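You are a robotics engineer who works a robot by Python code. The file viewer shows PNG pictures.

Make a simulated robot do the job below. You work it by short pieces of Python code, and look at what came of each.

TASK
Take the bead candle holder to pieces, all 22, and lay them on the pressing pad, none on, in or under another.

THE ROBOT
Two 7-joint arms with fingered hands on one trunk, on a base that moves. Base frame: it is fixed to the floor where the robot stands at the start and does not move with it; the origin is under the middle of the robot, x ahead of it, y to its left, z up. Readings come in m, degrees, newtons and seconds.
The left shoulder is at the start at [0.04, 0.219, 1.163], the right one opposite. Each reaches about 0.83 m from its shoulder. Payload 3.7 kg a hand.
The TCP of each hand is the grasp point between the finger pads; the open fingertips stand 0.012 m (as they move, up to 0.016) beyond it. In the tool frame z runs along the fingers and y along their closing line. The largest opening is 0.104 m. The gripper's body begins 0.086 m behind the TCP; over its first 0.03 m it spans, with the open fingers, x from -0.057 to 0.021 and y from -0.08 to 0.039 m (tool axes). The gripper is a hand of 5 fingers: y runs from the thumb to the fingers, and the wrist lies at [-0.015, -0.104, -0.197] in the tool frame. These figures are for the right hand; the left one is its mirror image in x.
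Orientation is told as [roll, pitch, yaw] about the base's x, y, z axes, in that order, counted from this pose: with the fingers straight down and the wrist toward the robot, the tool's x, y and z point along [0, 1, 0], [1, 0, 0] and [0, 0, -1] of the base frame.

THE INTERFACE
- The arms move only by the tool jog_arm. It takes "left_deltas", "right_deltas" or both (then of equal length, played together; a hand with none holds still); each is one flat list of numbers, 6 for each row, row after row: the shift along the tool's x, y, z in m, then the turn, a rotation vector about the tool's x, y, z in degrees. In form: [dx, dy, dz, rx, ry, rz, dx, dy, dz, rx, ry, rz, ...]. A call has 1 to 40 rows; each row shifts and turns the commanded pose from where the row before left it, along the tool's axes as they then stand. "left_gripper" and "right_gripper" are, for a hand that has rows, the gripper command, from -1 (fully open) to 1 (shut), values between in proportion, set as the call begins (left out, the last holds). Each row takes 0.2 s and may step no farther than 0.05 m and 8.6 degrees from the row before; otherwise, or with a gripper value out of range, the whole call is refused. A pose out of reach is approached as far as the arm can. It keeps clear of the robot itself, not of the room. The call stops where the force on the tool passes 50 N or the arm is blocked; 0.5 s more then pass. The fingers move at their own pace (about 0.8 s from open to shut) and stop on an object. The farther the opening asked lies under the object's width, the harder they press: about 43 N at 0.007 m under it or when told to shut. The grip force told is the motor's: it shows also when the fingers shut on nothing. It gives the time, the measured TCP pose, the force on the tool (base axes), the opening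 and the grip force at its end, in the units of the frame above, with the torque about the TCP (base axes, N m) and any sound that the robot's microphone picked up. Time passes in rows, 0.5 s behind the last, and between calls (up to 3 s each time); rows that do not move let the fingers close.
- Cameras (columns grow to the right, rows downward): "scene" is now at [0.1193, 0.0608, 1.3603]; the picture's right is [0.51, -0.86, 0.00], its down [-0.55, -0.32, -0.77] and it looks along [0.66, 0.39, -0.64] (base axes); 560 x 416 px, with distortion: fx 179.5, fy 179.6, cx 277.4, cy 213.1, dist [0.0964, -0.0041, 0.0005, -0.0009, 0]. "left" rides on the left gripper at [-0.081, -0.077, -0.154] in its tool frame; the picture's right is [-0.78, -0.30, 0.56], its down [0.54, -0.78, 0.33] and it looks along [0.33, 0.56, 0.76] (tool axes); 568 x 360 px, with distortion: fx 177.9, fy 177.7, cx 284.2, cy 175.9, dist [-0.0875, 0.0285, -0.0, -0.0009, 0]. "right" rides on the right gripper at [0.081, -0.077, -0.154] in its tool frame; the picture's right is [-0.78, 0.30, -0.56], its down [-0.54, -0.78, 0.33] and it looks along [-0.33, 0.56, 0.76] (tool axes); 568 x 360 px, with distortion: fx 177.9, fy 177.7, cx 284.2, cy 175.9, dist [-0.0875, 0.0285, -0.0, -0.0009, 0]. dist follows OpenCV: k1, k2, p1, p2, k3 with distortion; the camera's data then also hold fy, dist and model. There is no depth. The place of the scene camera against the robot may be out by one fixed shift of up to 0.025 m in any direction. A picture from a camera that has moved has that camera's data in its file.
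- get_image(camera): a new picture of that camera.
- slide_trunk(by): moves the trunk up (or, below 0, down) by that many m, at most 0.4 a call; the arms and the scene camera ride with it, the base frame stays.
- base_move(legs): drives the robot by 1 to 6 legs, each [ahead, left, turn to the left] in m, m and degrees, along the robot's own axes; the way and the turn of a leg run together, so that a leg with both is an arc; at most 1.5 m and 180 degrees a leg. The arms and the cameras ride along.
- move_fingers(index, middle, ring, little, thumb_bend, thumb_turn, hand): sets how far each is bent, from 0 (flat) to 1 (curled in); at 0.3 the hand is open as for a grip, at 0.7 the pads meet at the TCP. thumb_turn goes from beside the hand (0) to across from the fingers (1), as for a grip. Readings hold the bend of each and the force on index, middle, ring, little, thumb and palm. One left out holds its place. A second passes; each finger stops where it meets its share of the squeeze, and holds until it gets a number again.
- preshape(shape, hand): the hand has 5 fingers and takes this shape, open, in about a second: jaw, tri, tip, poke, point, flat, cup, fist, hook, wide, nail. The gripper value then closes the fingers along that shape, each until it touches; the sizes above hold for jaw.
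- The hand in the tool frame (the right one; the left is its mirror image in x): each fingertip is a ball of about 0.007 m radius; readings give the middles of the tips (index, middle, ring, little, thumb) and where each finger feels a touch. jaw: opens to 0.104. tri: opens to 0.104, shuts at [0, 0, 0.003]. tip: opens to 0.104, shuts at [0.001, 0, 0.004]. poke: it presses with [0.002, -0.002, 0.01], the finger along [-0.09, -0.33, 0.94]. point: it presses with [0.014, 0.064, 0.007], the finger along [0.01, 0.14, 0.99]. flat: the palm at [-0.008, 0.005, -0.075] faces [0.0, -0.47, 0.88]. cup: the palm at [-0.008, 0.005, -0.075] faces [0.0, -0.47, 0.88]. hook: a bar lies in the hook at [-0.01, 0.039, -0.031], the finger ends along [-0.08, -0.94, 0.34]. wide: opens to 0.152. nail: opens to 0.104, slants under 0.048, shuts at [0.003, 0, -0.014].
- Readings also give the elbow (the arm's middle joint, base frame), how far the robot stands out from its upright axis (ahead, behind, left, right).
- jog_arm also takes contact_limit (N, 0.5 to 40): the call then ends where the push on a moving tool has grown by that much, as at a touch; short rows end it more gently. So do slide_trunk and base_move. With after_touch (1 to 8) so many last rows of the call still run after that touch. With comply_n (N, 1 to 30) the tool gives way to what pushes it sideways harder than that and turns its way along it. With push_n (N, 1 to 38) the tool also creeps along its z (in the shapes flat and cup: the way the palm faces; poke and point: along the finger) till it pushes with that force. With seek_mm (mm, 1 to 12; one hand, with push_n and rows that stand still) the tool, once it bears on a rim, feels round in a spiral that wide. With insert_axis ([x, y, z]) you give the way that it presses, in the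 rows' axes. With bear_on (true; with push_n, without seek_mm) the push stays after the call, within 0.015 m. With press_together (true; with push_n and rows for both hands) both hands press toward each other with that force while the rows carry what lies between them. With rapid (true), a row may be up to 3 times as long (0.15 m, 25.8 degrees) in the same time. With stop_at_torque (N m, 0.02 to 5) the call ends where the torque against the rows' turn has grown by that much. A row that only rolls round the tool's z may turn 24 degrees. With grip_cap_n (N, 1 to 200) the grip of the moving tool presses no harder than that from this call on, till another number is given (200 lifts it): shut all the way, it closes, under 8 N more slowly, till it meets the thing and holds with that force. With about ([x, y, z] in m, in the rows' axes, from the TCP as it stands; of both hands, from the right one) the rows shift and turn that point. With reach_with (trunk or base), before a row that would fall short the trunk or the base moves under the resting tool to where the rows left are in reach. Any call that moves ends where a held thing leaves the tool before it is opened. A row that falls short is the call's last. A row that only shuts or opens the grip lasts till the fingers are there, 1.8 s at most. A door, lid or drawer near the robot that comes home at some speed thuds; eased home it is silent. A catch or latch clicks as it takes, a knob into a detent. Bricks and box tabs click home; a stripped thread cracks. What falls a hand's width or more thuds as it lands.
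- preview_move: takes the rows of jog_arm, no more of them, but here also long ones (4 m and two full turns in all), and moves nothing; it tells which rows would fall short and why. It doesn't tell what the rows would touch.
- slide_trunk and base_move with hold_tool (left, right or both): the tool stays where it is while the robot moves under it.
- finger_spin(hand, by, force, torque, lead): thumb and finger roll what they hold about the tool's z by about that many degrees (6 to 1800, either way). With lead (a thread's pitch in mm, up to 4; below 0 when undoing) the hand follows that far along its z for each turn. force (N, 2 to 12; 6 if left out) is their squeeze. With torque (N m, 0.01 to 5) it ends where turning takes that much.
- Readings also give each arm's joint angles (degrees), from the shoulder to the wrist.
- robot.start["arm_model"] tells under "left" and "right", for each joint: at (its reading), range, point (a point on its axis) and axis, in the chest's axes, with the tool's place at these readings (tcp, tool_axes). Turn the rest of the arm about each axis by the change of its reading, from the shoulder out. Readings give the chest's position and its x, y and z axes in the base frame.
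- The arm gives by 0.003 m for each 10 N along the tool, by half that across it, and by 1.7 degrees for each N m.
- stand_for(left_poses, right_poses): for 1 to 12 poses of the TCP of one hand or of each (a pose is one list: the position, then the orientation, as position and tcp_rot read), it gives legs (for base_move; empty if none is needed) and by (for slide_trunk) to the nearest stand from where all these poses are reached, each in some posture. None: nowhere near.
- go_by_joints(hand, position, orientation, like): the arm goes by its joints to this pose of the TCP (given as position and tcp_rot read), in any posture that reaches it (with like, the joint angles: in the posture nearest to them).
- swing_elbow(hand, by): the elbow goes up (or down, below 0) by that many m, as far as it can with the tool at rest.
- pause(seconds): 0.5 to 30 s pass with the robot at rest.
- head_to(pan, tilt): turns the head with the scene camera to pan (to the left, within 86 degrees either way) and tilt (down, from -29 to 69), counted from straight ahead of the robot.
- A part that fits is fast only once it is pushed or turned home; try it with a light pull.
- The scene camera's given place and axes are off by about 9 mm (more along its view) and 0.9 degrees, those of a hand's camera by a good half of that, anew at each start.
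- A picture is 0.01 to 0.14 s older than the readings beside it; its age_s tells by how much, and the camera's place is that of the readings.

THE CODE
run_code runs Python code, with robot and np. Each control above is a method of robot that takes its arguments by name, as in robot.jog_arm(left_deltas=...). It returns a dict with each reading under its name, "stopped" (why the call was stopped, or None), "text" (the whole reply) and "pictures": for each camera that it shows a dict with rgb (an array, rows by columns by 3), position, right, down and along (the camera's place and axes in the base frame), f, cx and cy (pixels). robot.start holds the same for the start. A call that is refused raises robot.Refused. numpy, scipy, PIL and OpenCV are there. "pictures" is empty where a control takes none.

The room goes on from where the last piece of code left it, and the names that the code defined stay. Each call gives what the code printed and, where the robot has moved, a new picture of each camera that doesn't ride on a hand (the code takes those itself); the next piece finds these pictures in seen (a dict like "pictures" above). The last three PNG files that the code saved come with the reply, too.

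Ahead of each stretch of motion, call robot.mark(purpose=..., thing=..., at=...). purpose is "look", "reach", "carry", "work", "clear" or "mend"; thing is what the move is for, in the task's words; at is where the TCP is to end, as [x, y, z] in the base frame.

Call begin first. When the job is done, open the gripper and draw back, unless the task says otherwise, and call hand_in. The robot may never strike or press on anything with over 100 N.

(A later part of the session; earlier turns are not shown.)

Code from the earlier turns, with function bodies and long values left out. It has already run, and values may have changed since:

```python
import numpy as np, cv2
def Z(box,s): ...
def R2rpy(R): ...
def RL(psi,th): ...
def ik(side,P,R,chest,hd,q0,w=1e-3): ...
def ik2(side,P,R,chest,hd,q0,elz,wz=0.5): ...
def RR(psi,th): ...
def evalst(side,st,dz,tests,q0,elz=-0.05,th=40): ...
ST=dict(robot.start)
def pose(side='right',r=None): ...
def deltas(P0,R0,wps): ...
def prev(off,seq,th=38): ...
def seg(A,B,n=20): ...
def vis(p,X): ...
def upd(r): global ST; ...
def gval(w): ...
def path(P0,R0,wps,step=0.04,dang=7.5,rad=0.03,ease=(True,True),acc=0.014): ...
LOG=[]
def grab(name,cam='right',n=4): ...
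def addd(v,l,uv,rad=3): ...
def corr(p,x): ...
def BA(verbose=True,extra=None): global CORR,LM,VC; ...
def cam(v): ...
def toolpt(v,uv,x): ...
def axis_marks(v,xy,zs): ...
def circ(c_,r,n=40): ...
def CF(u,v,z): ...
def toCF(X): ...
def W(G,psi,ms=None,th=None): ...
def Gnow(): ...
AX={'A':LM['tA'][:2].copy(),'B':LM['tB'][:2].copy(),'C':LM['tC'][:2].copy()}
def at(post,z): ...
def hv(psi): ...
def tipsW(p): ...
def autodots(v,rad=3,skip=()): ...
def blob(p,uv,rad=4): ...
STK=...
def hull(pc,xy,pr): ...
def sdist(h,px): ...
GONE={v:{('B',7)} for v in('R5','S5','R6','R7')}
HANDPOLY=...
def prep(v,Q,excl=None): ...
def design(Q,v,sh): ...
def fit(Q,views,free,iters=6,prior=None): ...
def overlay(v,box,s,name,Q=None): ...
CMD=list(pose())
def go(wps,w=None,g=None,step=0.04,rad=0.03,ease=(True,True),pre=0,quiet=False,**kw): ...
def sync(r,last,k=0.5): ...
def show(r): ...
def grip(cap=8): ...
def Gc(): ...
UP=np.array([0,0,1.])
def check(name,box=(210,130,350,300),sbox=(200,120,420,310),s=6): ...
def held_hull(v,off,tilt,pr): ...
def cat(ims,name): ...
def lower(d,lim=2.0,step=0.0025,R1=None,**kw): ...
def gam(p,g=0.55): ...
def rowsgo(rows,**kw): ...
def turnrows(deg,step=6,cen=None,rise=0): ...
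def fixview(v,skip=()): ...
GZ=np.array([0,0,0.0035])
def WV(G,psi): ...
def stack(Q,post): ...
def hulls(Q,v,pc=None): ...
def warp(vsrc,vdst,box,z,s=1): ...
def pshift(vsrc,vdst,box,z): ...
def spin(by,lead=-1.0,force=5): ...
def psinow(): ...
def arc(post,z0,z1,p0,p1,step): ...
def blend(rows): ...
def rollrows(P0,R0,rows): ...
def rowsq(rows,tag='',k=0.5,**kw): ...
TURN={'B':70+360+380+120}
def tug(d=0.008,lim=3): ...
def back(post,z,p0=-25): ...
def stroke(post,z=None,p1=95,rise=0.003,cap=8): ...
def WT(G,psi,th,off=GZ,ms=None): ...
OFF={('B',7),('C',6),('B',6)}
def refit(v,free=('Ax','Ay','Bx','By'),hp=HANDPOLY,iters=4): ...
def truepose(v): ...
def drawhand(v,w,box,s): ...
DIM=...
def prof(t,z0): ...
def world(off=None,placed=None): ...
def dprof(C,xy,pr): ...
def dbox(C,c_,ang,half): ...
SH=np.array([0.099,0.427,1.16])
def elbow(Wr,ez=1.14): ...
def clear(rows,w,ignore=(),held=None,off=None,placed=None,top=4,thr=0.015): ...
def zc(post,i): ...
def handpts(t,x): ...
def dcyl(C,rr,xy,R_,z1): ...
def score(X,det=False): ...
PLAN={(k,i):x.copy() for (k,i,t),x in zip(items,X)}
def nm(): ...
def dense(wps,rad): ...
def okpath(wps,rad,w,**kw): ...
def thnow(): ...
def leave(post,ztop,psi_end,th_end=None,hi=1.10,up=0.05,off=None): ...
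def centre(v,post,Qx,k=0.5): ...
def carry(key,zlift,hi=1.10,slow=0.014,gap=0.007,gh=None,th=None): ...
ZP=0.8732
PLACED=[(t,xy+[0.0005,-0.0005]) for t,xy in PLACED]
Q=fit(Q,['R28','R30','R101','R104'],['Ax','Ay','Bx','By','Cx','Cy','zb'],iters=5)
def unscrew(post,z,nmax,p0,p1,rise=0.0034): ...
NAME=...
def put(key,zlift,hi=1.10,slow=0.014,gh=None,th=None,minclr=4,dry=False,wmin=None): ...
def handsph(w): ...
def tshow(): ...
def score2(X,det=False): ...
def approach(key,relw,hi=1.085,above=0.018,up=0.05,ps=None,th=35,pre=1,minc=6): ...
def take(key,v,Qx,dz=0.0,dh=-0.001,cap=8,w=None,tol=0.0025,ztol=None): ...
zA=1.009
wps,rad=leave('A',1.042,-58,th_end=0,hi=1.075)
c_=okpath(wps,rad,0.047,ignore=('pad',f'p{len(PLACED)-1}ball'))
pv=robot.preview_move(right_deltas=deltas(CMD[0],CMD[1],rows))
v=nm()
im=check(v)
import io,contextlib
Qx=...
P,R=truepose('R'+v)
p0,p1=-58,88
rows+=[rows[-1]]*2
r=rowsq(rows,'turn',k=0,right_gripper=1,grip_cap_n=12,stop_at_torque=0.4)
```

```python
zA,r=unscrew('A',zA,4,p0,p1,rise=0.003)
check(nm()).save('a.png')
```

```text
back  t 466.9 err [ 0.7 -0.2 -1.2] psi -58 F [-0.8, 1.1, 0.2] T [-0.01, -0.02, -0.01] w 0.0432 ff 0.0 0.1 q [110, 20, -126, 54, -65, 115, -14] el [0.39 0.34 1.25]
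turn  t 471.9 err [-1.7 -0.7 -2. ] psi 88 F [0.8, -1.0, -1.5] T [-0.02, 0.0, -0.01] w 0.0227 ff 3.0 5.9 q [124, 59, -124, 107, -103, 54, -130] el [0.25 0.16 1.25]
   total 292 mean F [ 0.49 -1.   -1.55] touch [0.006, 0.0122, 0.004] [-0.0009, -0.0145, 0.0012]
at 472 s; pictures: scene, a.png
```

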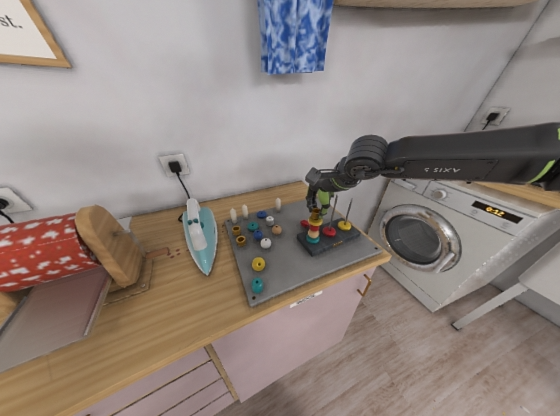

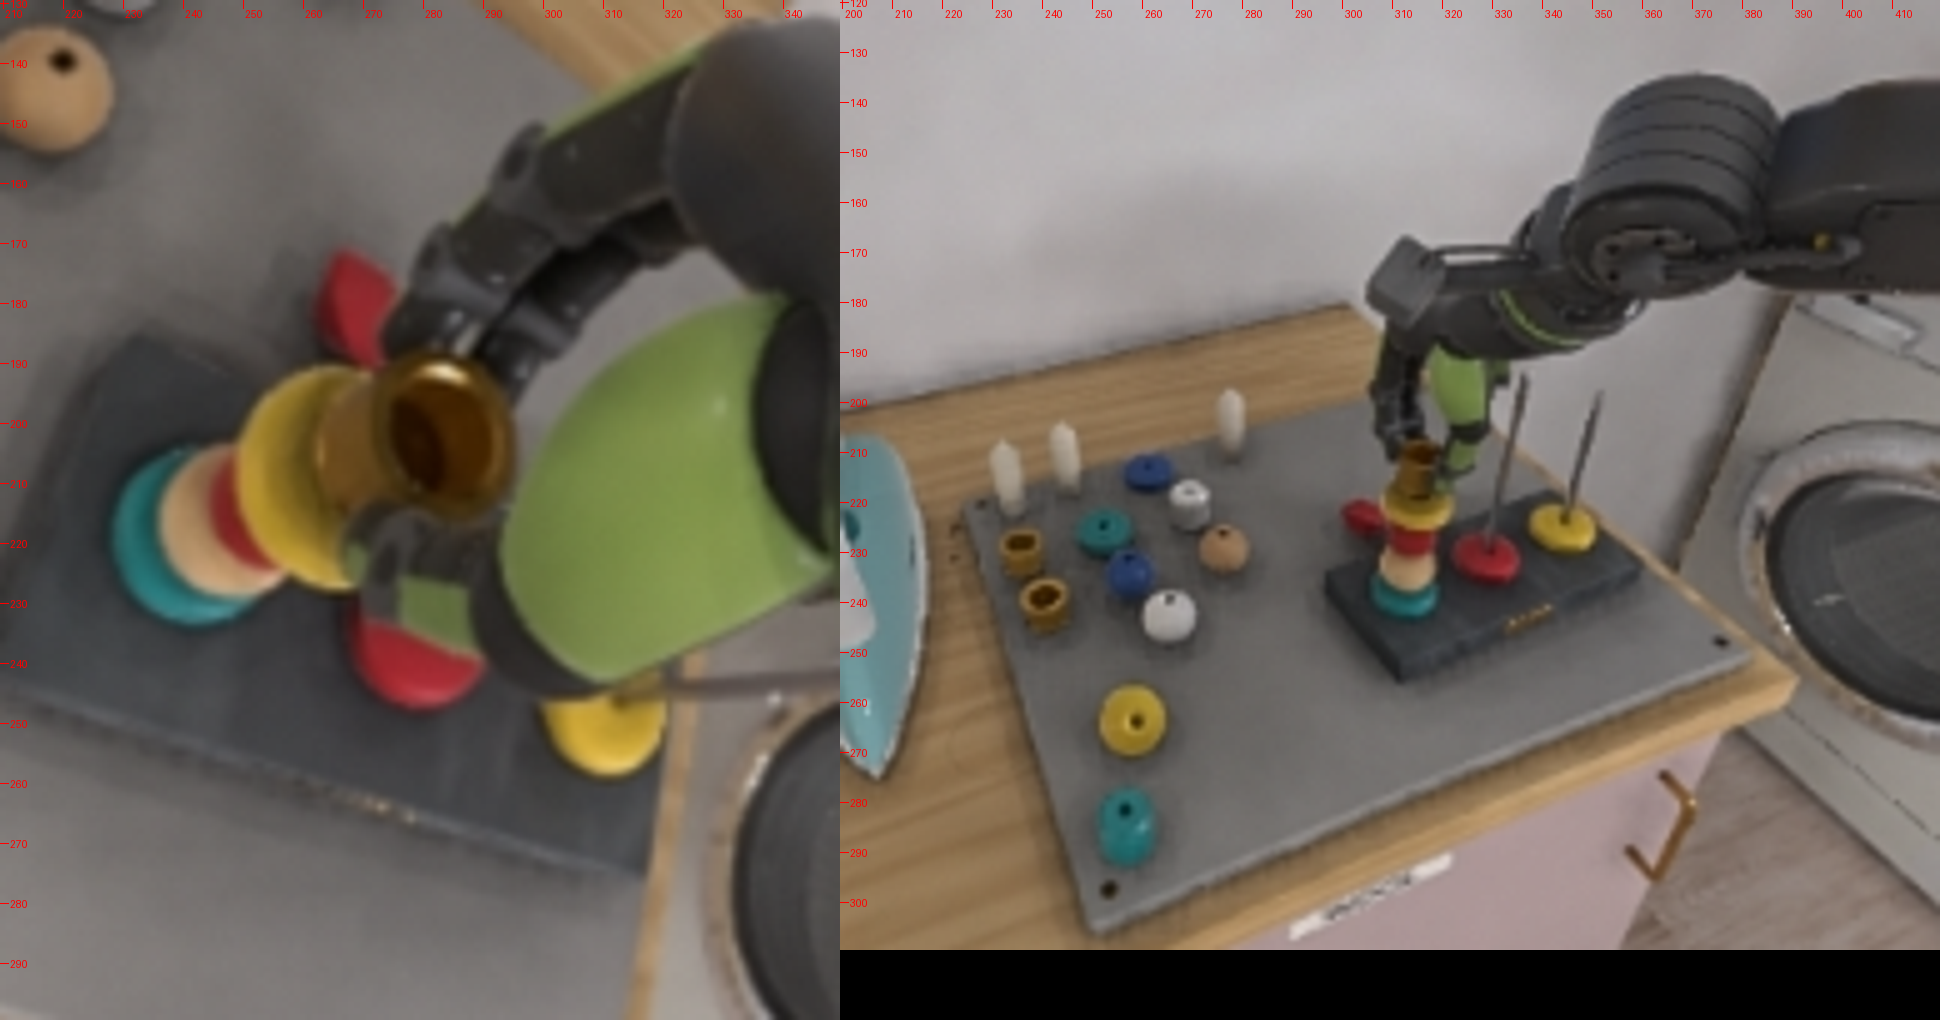

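```python
def unscrew(post,z,nmax,p0,p1,rise=0.0038,lim=-1.3):
    for i in range(nmax):
        z+=(p1-p0)/360*0.001
        back(post,z,p0); z0=pose()[0][2]
        r=stroke(post,p1=p1,rise=rise); TURN[post]+=p1-p0
        mf=np.array(r['right_mean force']); print('   total',round(TURN[post]),'mean F',mf,'rose mm',round((pose()[0][2]-z0)*1000,1),'touch',r['right_touch'][0],r['right_touch'][4])
        if r['stopped'] or mf[2]>lim or r['right_width']<0.012: break
    return z,r
zA,r=unscrew('A',zA,4,p0,p1)
check(nm()).save('a.png')
```

```text
back  t 476.3 err [-0.6  1.2 -1.7] psi -58 F [-1.0, -0.1, -0.3] T [0.0, -0.02, -0.02] w 0.0424 ff 0.0 0.1 q [110, 20, -127, 54, -65, 115, -13] el [0.39 0.34 1.26]
turn  t 480.9 err [ 0.6 -0.7 -2.1] psi 88 F [-1.2, 0.2, -3.5] T [0.04, -0.01, -0.03] w 0.0213 ff 4.4 6.9 q [123, 59, -124, 107, -103, 54, -130] el [0.26 0.16 1.25]
   total 438 mean F [-0.05 -0.58 -3.41] rose mm 3.0 touch [0.0072, 0.0117, 0.0031] [0.0003, -0.0155, 0.0019]
back  t 484.6 err [-2.2  1.1 -0.5] psi -58 F [-0.9, -0.4, 0.4] T [-0.02, 0.02, 0.04] w 0.0431 ff 0.1 0.0 q [110, 20, -126, 54, -65, 115, -13] el [0.39 0.34 1.26]
turn  t 489.4 err [-0.3 -0.8 -0.7] psi 88 F [-1.4, -0.5, -5.6] T [0.02, -0.04, -0.04] w 0.023 ff 3.3 6.9 q [124, 59, -124, 107, -103, 54, -130] el [0.25 0.17 1.25]
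   total 584 mean F [-1.22 -0.47 -3.09] rose mm 3.5 touch [0.0054, 0.0135, 0.0038] [0.0008, -0.0134, 0.0019]
back  t 494.0 err [-1.1 -0.2 -0.2] psi -58 F [-0.3, -1.1, 1.2] T [0.02, -0.04, -0.01] w 0.0427 ff 0.0 0.1 q [110, 20, -127, 54, -65, 115, -14] el [0.39 0.34 1.26]
turn  t 498.2 err [-0.4 -1.2 -3. ] psi 88 F [-0.1, 2.8, -3.7] T [0.01, 0.01, -0.06] w 0.0229 ff 4.2 5.9 q [124, 59, -124, 108, -103, 54, -130] el [0.25 0.17 1.25]
   total 730 mean F [-0.15  2.05 -2.68] rose mm 1.0 touch [0.0061, 0.013, 0.0031] [-0.0002, -0.0154, 0.0024]
back  t 501.9 err [0.3 1.5 1.4] psi -58 F [0.4, -0.1, 0.5] T [-0.01, -0.01, 0.03] w 0.0418 ff 0.1 0.0 q [110, 20, -127, 54, -65, 115, -14] el [0.39 0.33 1.25]
turn  t 506.3 err [-0.1 -0.2 -1.5] psi 88 F [-1.0, 3.3, -3.0] T [0.05, -0.02, -0.03] w 0.0201 ff 3.9 8.2 q [124, 59, -124, 108, -103, 54, -130] el [0.26 0.17 1.25]
   total 876 mean F [-1.49  2.64 -3.43] rose mm 1.3 touch [0.0061, 0.0134, 0.0041] [-0.0002, -0.0145, 0.0031]
at 506 s; pictures: scene, a.png
```

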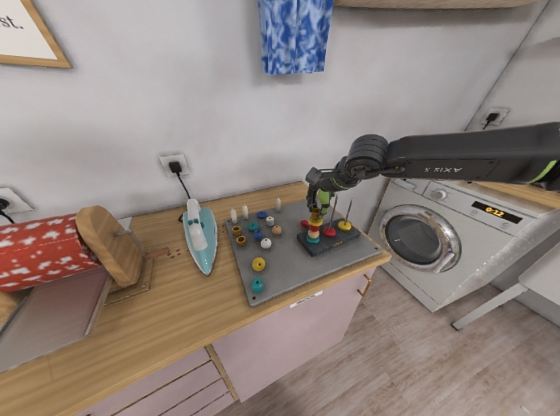

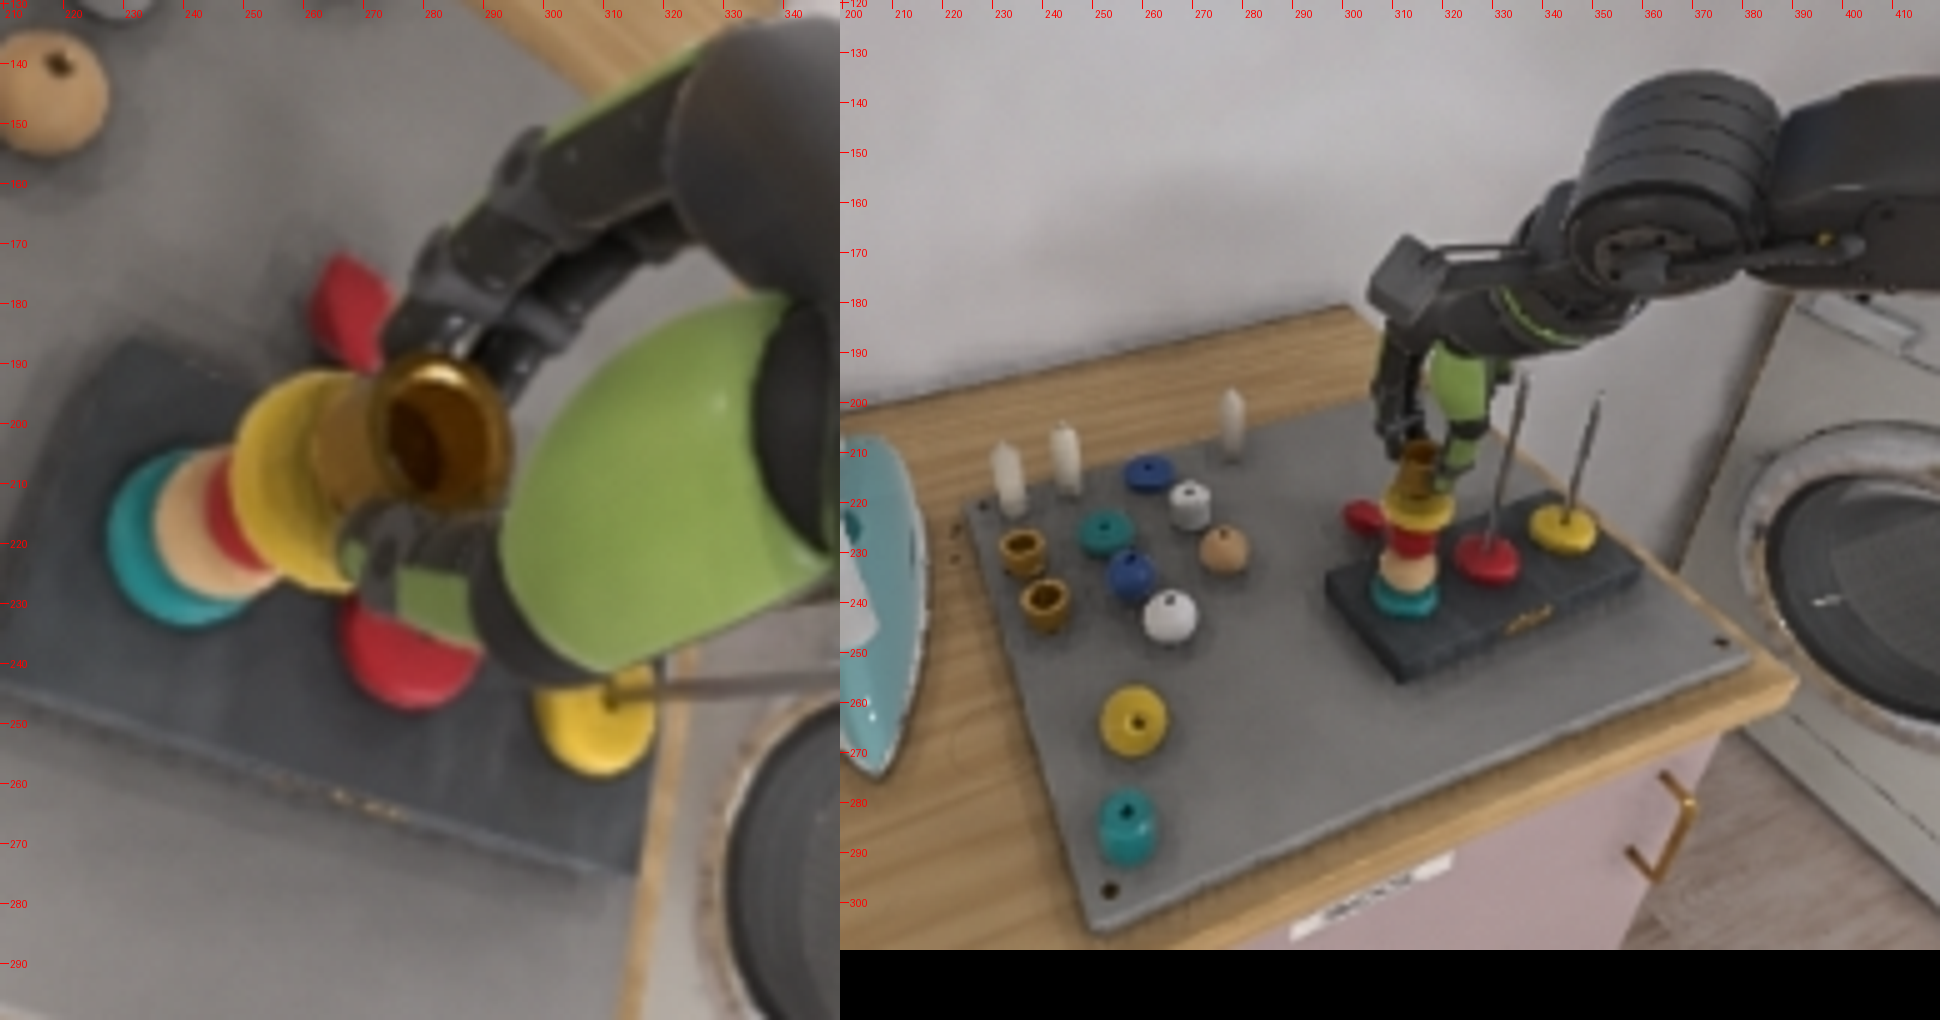

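```python
zA,r=unscrew('A',zA,3,p0,p1,lim=-1.6)
check(nm()).save('a.png')
```

```text
back  t 510.9 err [-2.   0.7 -0.2] psi -58 F [0.5, 0.0, 0.0] T [0.01, 0.02, 0.01] w 0.0402 ff 0.1 0.0 q [110, 20, -126, 54, -65, 115, -13] el [0.39 0.34 1.26]
turn  t 515.3 err [-1.2  0.4 -2.4] psi 88 F [-0.7, 2.5, -2.6] T [0.02, 0.01, -0.07] w 0.0212 ff 3.5 8.4 q [124, 59, -124, 108, -103, 54, -130] el [0.26 0.16 1.25]
   total 1022 mean F [-1.28  2.76 -2.27] rose mm 1.6 touch [0.006, 0.0129, 0.0032] [-0.0015, -0.0133, 0.0032]
back  t 519.0 err [-0.1  0.1 -0.3] psi -58 F [0.0, 0.3, 0.6] T [0.0, 0.0, -0.01] w 0.0412 ff 0.0 0.0 q [110, 20, -127, 54, -65, 115, -14] el [0.39 0.34 1.26]
turn  t 523.9 err [0.4 0.4 0.7] psi 88 F [-0.8, 0.8, -0.1] T [-0.01, 0.03, 0.0] w 0.0207 ff 2.2 6.4 q [124, 58, -123, 107, -102, 55, -130] el [0.26 0.17 1.26]
   total 1168 mean F [ 0.2   0.41 -0.25] rose mm 4.8 touch [0.007, 0.0114, 0.0029] [-0.0011, -0.0137, 0.0033]
at 524 s; pictures: scene, a.png
```

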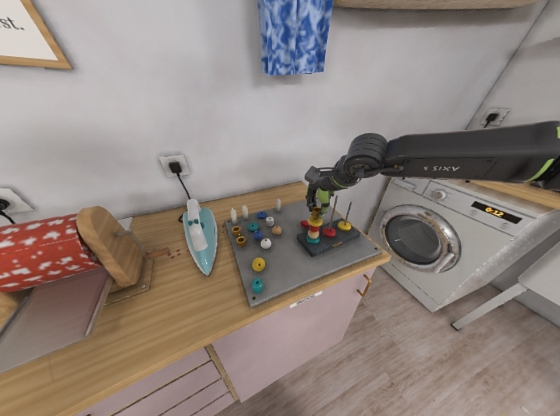

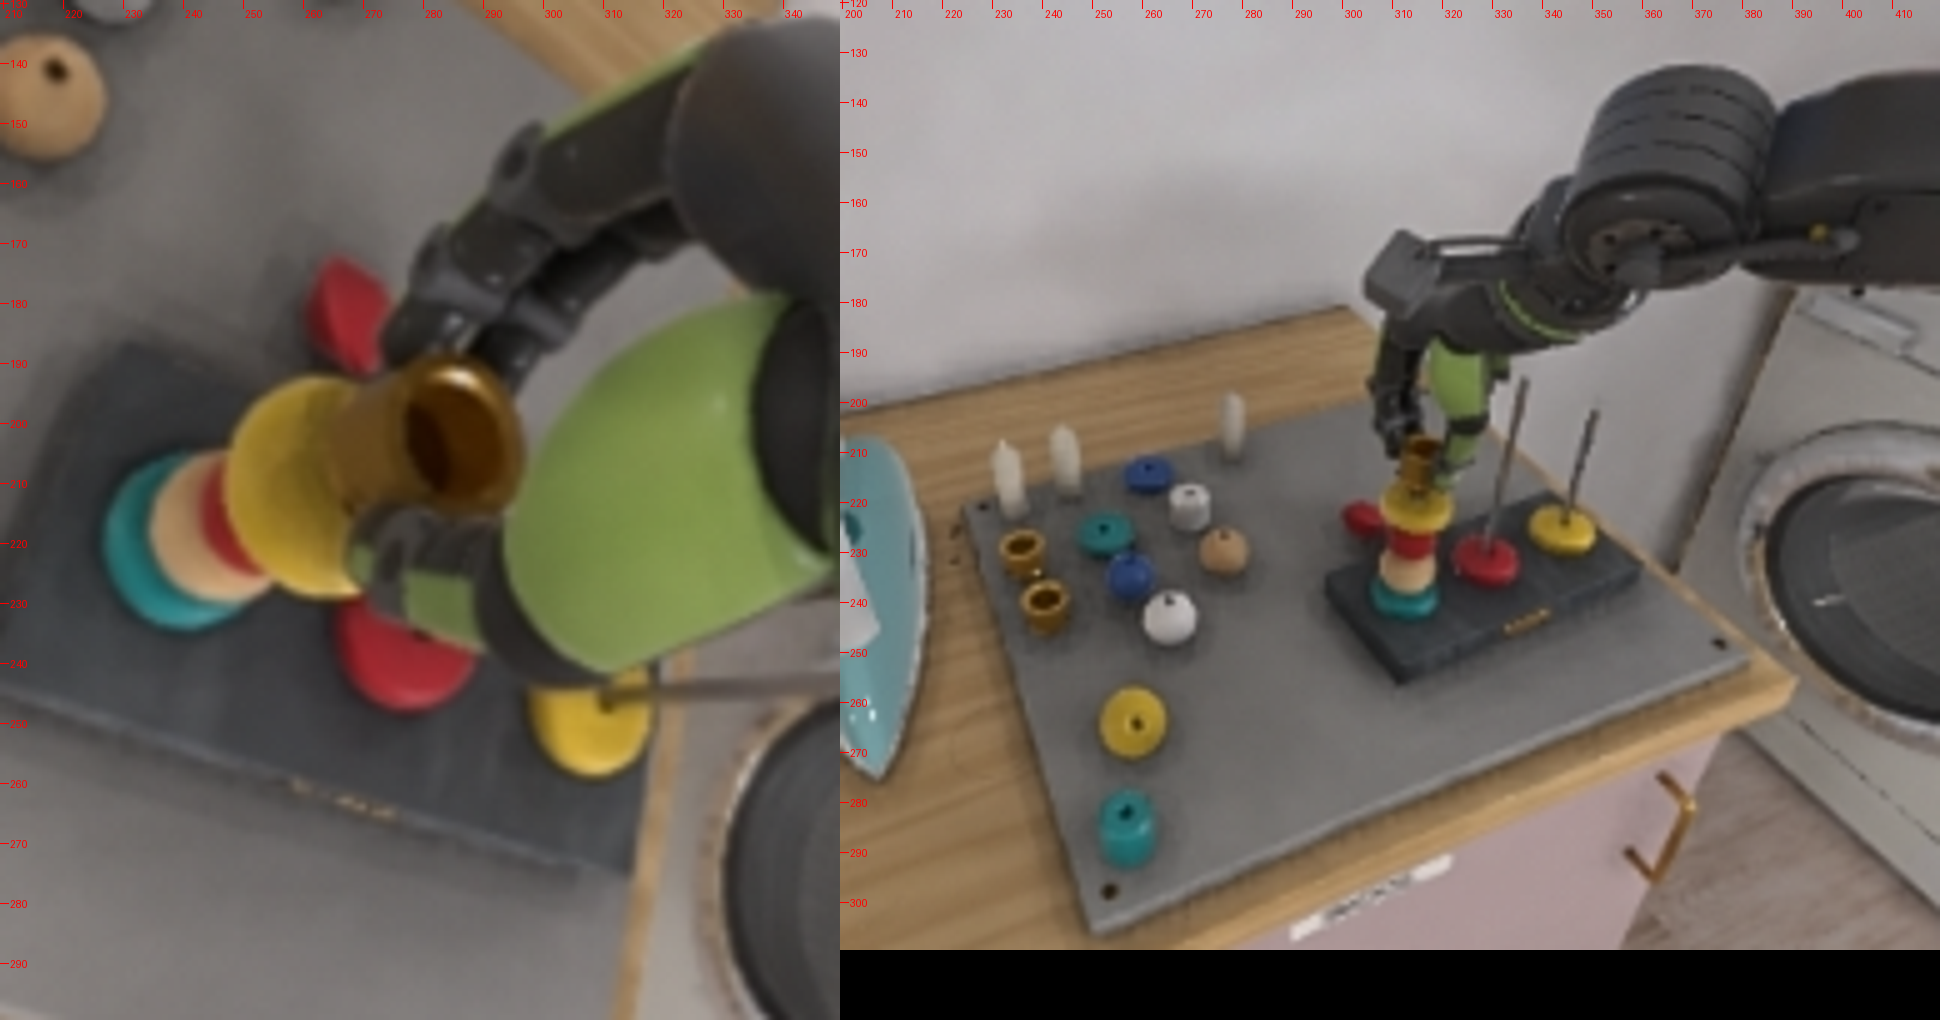

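```python
key=('A',4); u_,v_,ps=PLAN[key]; T=CF(u_,v_,ZP+0.021+0.007)
robot.mark(purpose='carry',thing=NAME[key],at=list(WV(T,ps)[0]))
P,R=CMD; r=rowsq([(P+UP*0.014*(i+1)/3,R) for i in range(3)],'lift',k=0.3,contact_limit=3.5); assert not r['stopped']
OFF.add(key); G0=CMD[0]+CMD[1]@GZ; pA=psinow(); mid=G0+(T-G0)*0.55; mid[2]=1.04
wps=[WT(np.r_[G0[:2],1.055],pA,0),WT(mid,pA+(ps-pA)*0.7,0),WT(T+0.07*UP,ps,0),WT(T,ps,0)]; rad=[0.018,0.07,0.04]
c_=okpath(wps,rad,0.022,ignore=('pad',),held=(0.0156,-0.006)); print(c_)
assert c_==[] or c_[0][0]>=6
pv=robot.preview_move(right_deltas=deltas(CMD[0],CMD[1],[w_[:2] for w_ in wps])); assert 'every row is in reach' in pv['text']
r=go(wps,rad=rad); assert not r['stopped'] and r['right_width']>0.017
r=lower(0.016); PLACED.append(('cup',(pose()[0]+pose()[1]@GZ)[:2])); print(toCF(pose()[0]+pose()[1]@GZ)-[0,0,ZP]); tshow()
check(nm()).save('a.png')
```

```text
lift  t 525.0 err [-1.6 -0.5  1.6] psi 88 F [-0.3, 0.1, -0.3] T [-0.02, 0.01, 0.01] w 0.0205 ff 3.1 7.4 q [125, 58, -122, 106, -101, 56, -132] el [0.25 0.16 1.26]
   clear []
[]
rows 12 err mm [2.1 1.  0.1] deg [ 0.2 -0.   0.2] t=527.9 G=[0.5957, 0.6014, 0.9021] F=[0.2, 0.0, -0.2] w=0.0202 ff=[3.1, 5.1, 0.1, 0.0, 7.8, 0.0] q=[102, 8, -117, 88, -110, 83, -58] el=[0.41, 0.4, 1.22] 
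STOP: stopped in row 6 (right hand): the force on the tool changed by as much as was asked; the commanded pose now l t=529.6 G=[0.5954, 0.6018, 0.8948] F=[0.8, -1.0, -0.1] w=0.0222 ff=[3.0, 5.4, 0.1, 0.0, 7.8, 0.0] q=[102, 8, -118, 88, -110, 82, -57] el=[0.41, 0.4, 1.21] 
[0.1333149  0.41487231 0.02080001]
    index tip [ 9.1 16.5  3.9] touch [ 5.5 12.2  2.8] F 3.0
    middle tip [-7.  19.7  3.7] touch [-8.3 14.3  3.8] F 5.4
    thumb tip [ -1.6 -19.1   1. ] touch [ -1.7 -13.8   2.3] F 7.8
at 530 s; pictures: scene, a.png
```

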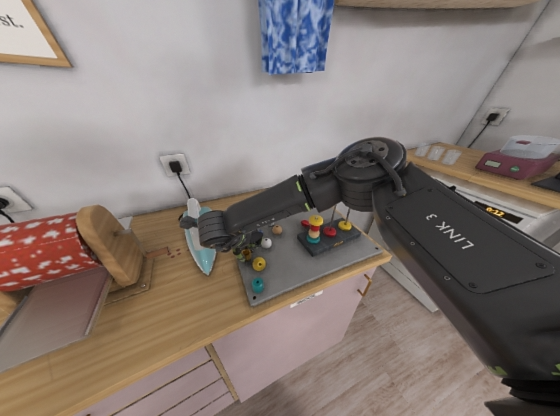

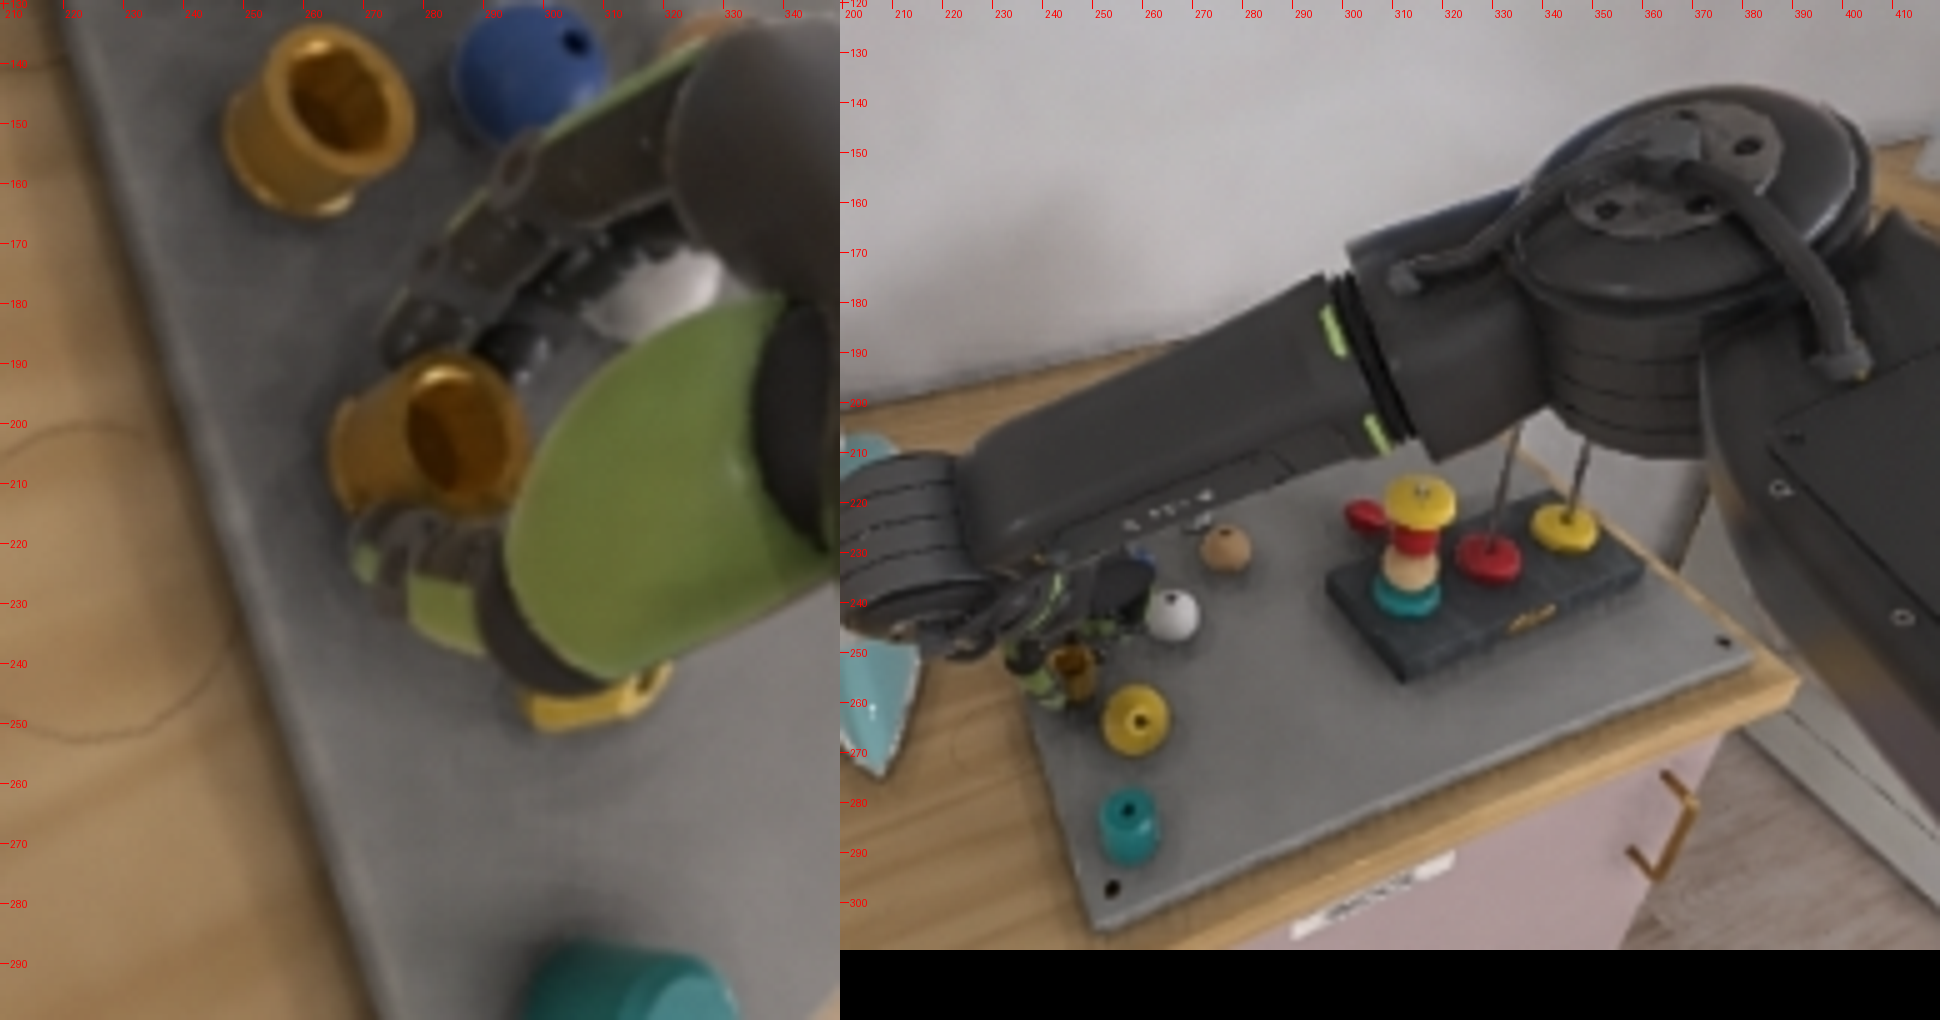

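```python
out=[]
for ps in range(25,60,5):
    rows=[W(at('A',z),ps,th=0) for z in np.linspace(zc('A',3),1.06,10)]
    out.append((ps,clear(rows,0.054,ignore=('A3disc','A2barrel'),thr=0.025,top=2)))
print(out); ps=max(out,key=lambda o:o[1][0][0] if o[1] else 99)[0]; print(ps)
v,Qx,im=approach(('A',3),0.042,hi=1.055,above=0.022,pre=1,ps=ps,th=0); im.save('a.png')
```

```text
[(25, [(13, 'rodB', 'middle'), (22, 'rodA', 'thumb')]), (30, [(16, 'rodB', 'middle'), (22, 'rodA', 'thumb')]), (35, [(18, 'rodB', 'middle'), (22, 'rodA', 'thumb')]), (40, [(18, 'rodB', 'ring'), (22, 'rodA', 'thumb')]), (45, [(17, 'rodB', 'little'), (22, 'rodA', 'thumb')]), (50, [(13, 'rodB', 'little'), (22, 'rodA', 'thumb')]), (55, [(11, 'rodB', 'little'), (22, 'rodA', 'thumb')])]
35
   clear []
rows 14 err mm [-2.8 -0.6 -0.4] deg [-0.2  0.1  0.1] t=533.6 G=[0.583, 0.37, 1.0174] F=[-0.3, -0.2, -0.3] w=0.0429 ff=[0.0, 0.0, 0.0, 0.0, 0.0, 0.0] q=[119, 44, -118, 104, -108, 88, -73] el=[0.31, 0.22, 1.27] 
   rods moved mm {'A': [-0.5, 0.9], 'B': [-0.5, 0.8], 'C': [-0.2, 0.3]}
at 534 s; pictures: scene, a.png
```

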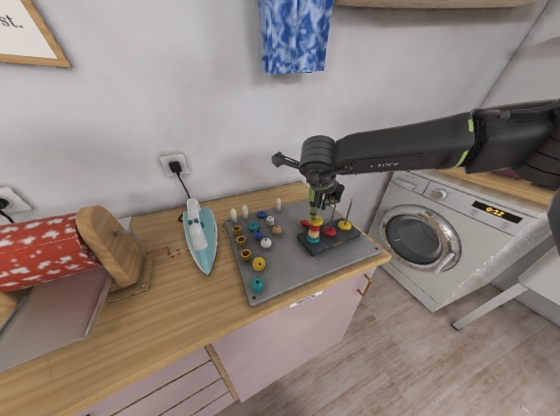

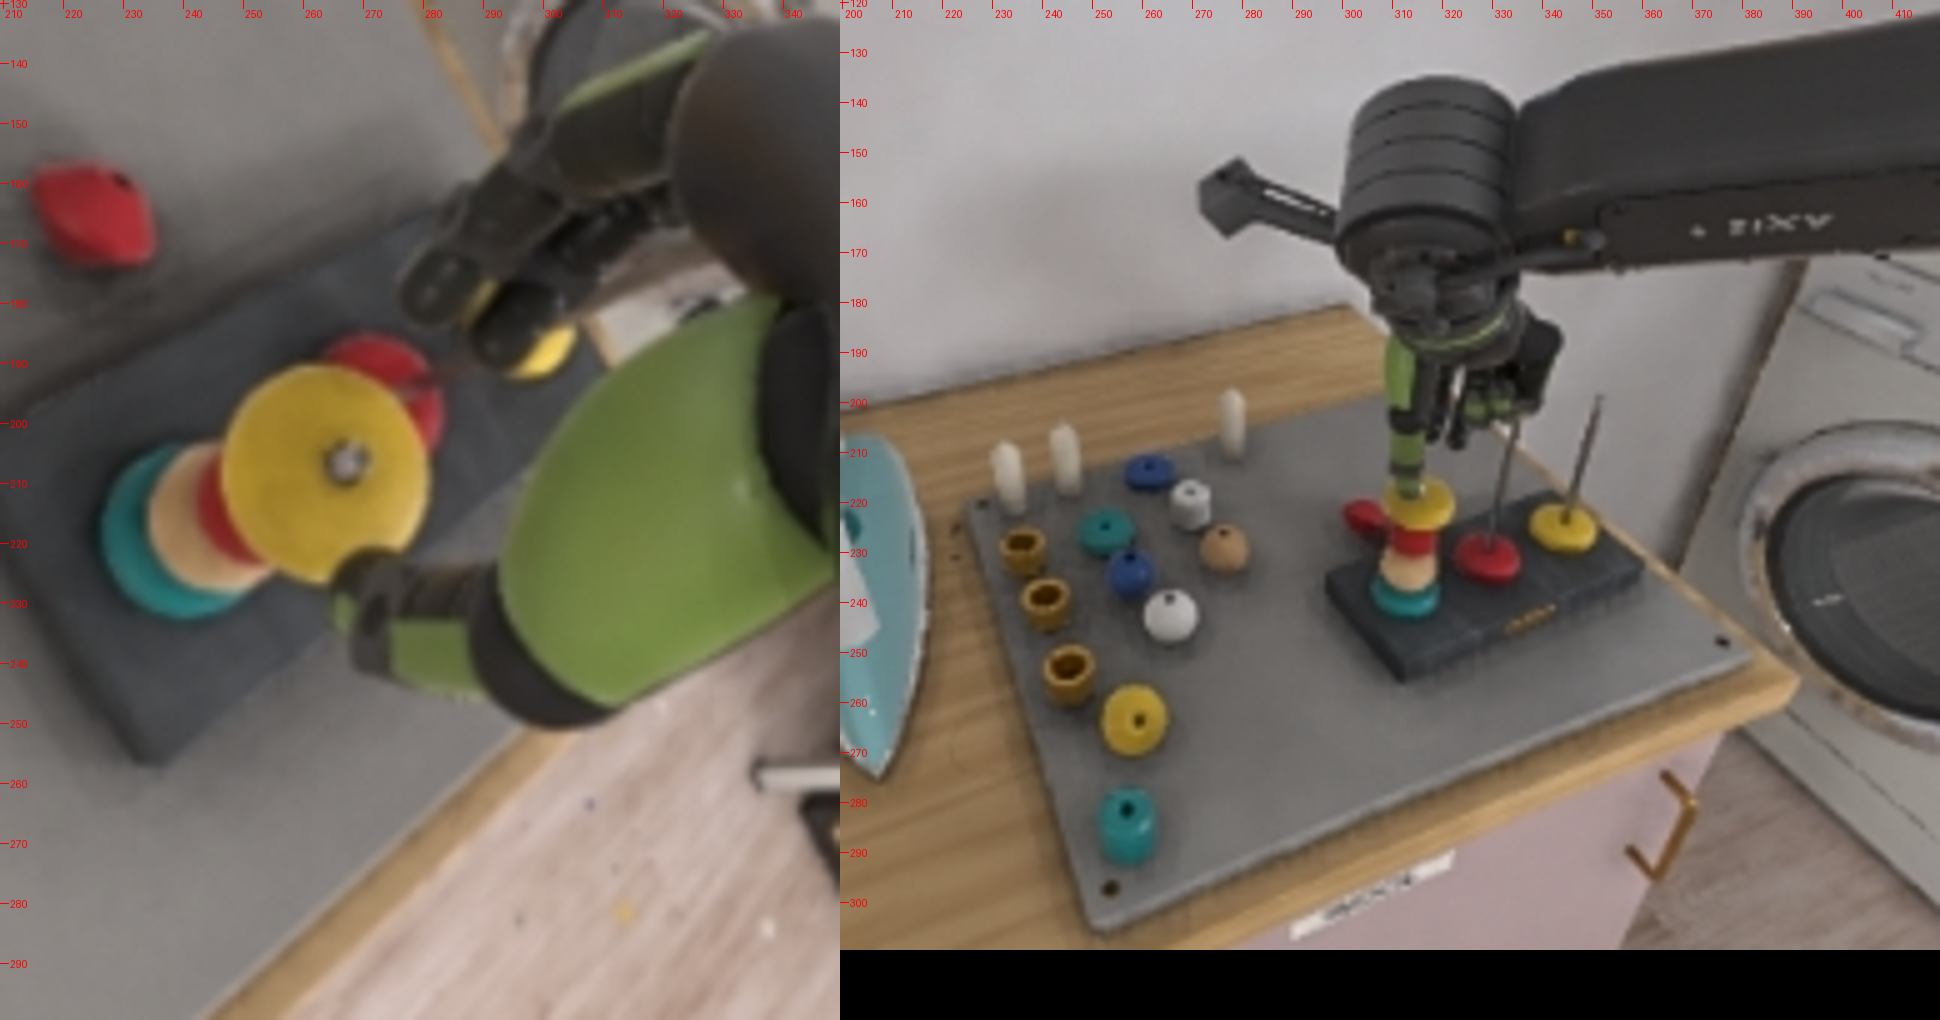

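```python
take(('A',3),v,Qx,dz=0.0017,dh=-0.0005,w=0.056,ztol=0.0016).save('a.png')
```

```text
piece from pinch mm [3.1 0.5] aim-axis [0.3 0.3]
rows 3 err mm [0.5 0.5 0.1] deg [-0.3  0.2  0.1] t=534.6 G=[0.5874, 0.3706, 0.9836] F=[-0.1, 0.5, -1.3] w=0.0543 ff=[0.0, 0.0, 0.0, 0.1, 0.0, 0.0] q=[115, 44, -120, 104, -111, 86, -71] el=[0.32, 0.22, 1.26] 
t=536.3 G=[0.587, 0.3708, 0.9838] F=[0.0, 0.2, 0.2] w=0.0364 ff=[3.9, 3.7, 0.0, 0.1, 7.1, 0.0] q=[115, 44, -120, 104, -111, 86, -71] el=[0.32, 0.22, 1.26] 
   tips [0.0075, 0.0234, 0.0038] [-0.0003, -0.0271, 0.0031]
   off aim mm [0.1 0.7 0.3] zt -0.4
    index tip [ 7.5 23.4  3.8] touch [ 6.  20.2  3.9] F 3.9
    middle tip [-9.2 24.6  4.5] touch [-8.2 20.3  3.9] F 3.7
    thumb tip [ -0.3 -27.1   3.1] touch [ -1.5 -22.2   3.4] F 7.1
at 536 s; pictures: scene, a.png
```

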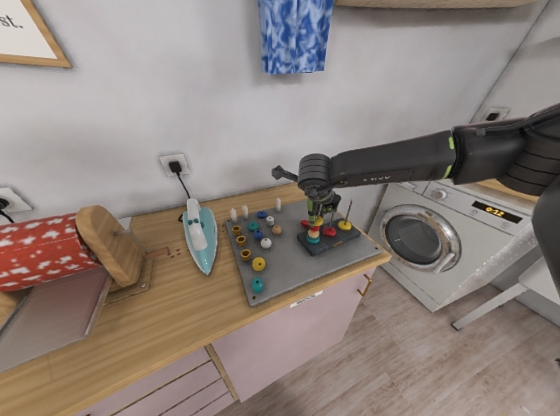

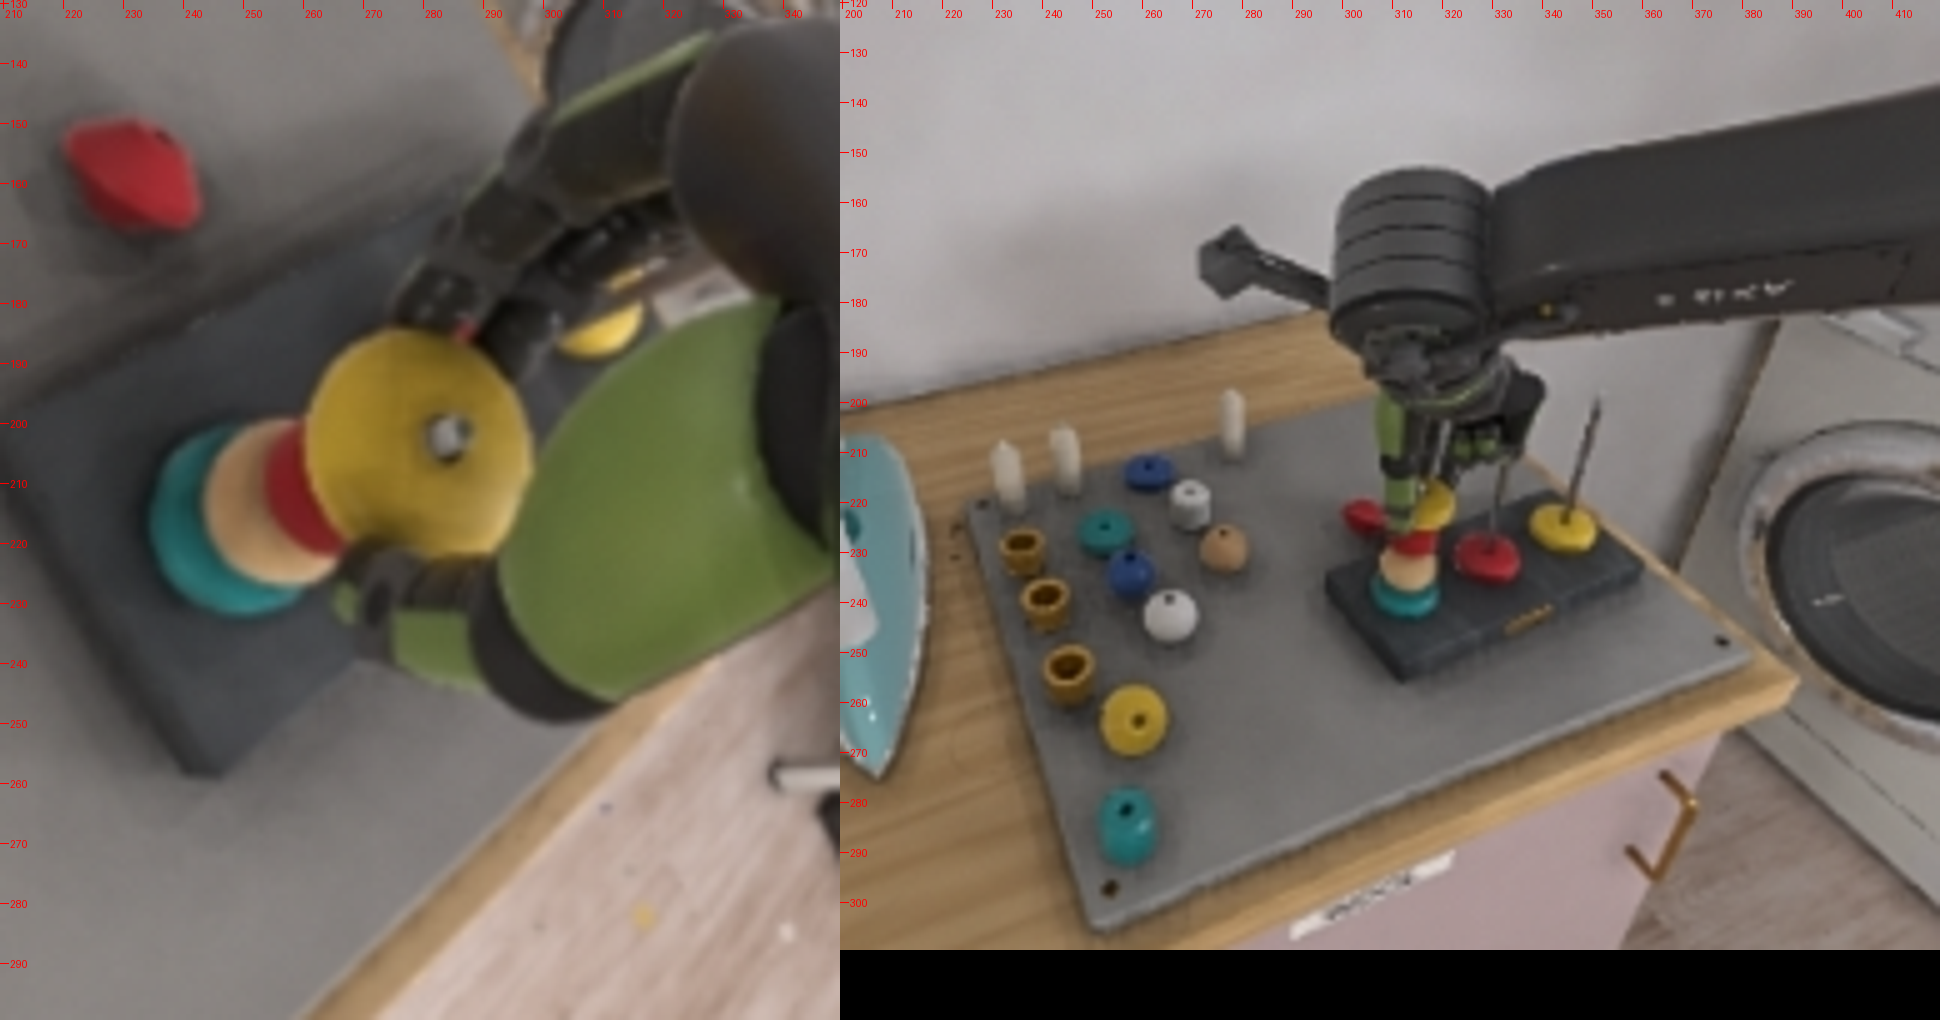

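```python
def put2(key,zlift,**kw):
    wps,rad,T=carry(key,zlift,**kw); t=STK[key[0]][key[1]]; OFF.add(key)
    c_=[x for x in okpath(wps,rad,ST['right_width'],ignore=('pad',),held=(DIM[t][0],DIM[t][1]/2),top=6) if x[2]!='held' or not x[1].startswith(('rod'+key[0],key[0]))]
    pv=robot.preview_move(right_deltas=deltas(CMD[0],CMD[1],[w_[:2] for w_ in wps]))
    if 'every row is in reach' not in pv['text'] or (c_ and c_[0][0]<7 and c_[0][1]!='base'): print('NOT DONE',c_,pv['text'][:300]); OFF.discard(key); raise SystemExit
    return put(key,zlift,**kw)
PLAN[('A',3)][2]=48
r=put2(('A',3),1.035,hi=1.03,gh=0.008); tshow()
check(nm()).save('a.png')
```

```text
clear [(-14, 'rodA', 'held'), (6, 'A2barrel', 'held')]
   clear [(-14, 'rodA', 'held'), (6, 'A2barrel', 'held')]
rows 12 err mm [ 0.2 -2.3  1.5] deg [ 0.3 -0.1 -0.2] t=539.8 G=[0.5392, 0.5012, 0.8897] F=[-1.0, 0.0, -0.9] w=0.036 ff=[3.2, 4.1, 0.1, 0.0, 7.3, 0.1] q=[104, 28, -121, 112, -120, 83, -53] el=[0.38, 0.3, 1.22] 
STOP: stopped in row 5 (right hand): the force on the tool changed by as much as was asked; the commanded pose now l t=541.4 G=[0.5394, 0.5018, 0.8821] F=[-0.7, 0.4, 0.9] w=0.0357 ff=[3.7, 4.3, 0.1, 0.0, 7.6, 0.0] q=[103, 27, -122, 112, -120, 82, -52] el=[0.38, 0.3, 1.22] 
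   placed at [0.0665 0.3213 0.8821] h 0.0089
    index tip [ 9.4 24.1  3.6] touch [ 7.2 18.8  4. ] F 3.7
    middle tip [-9.2 24.6  4.5] touch [-7.4 19.6  3.5] F 4.3
    thumb tip [ -0.9 -26.8   3.2] touch [ -2.  -22.2   3.5] F 7.6
at 541 s; pictures: scene, a.png
```

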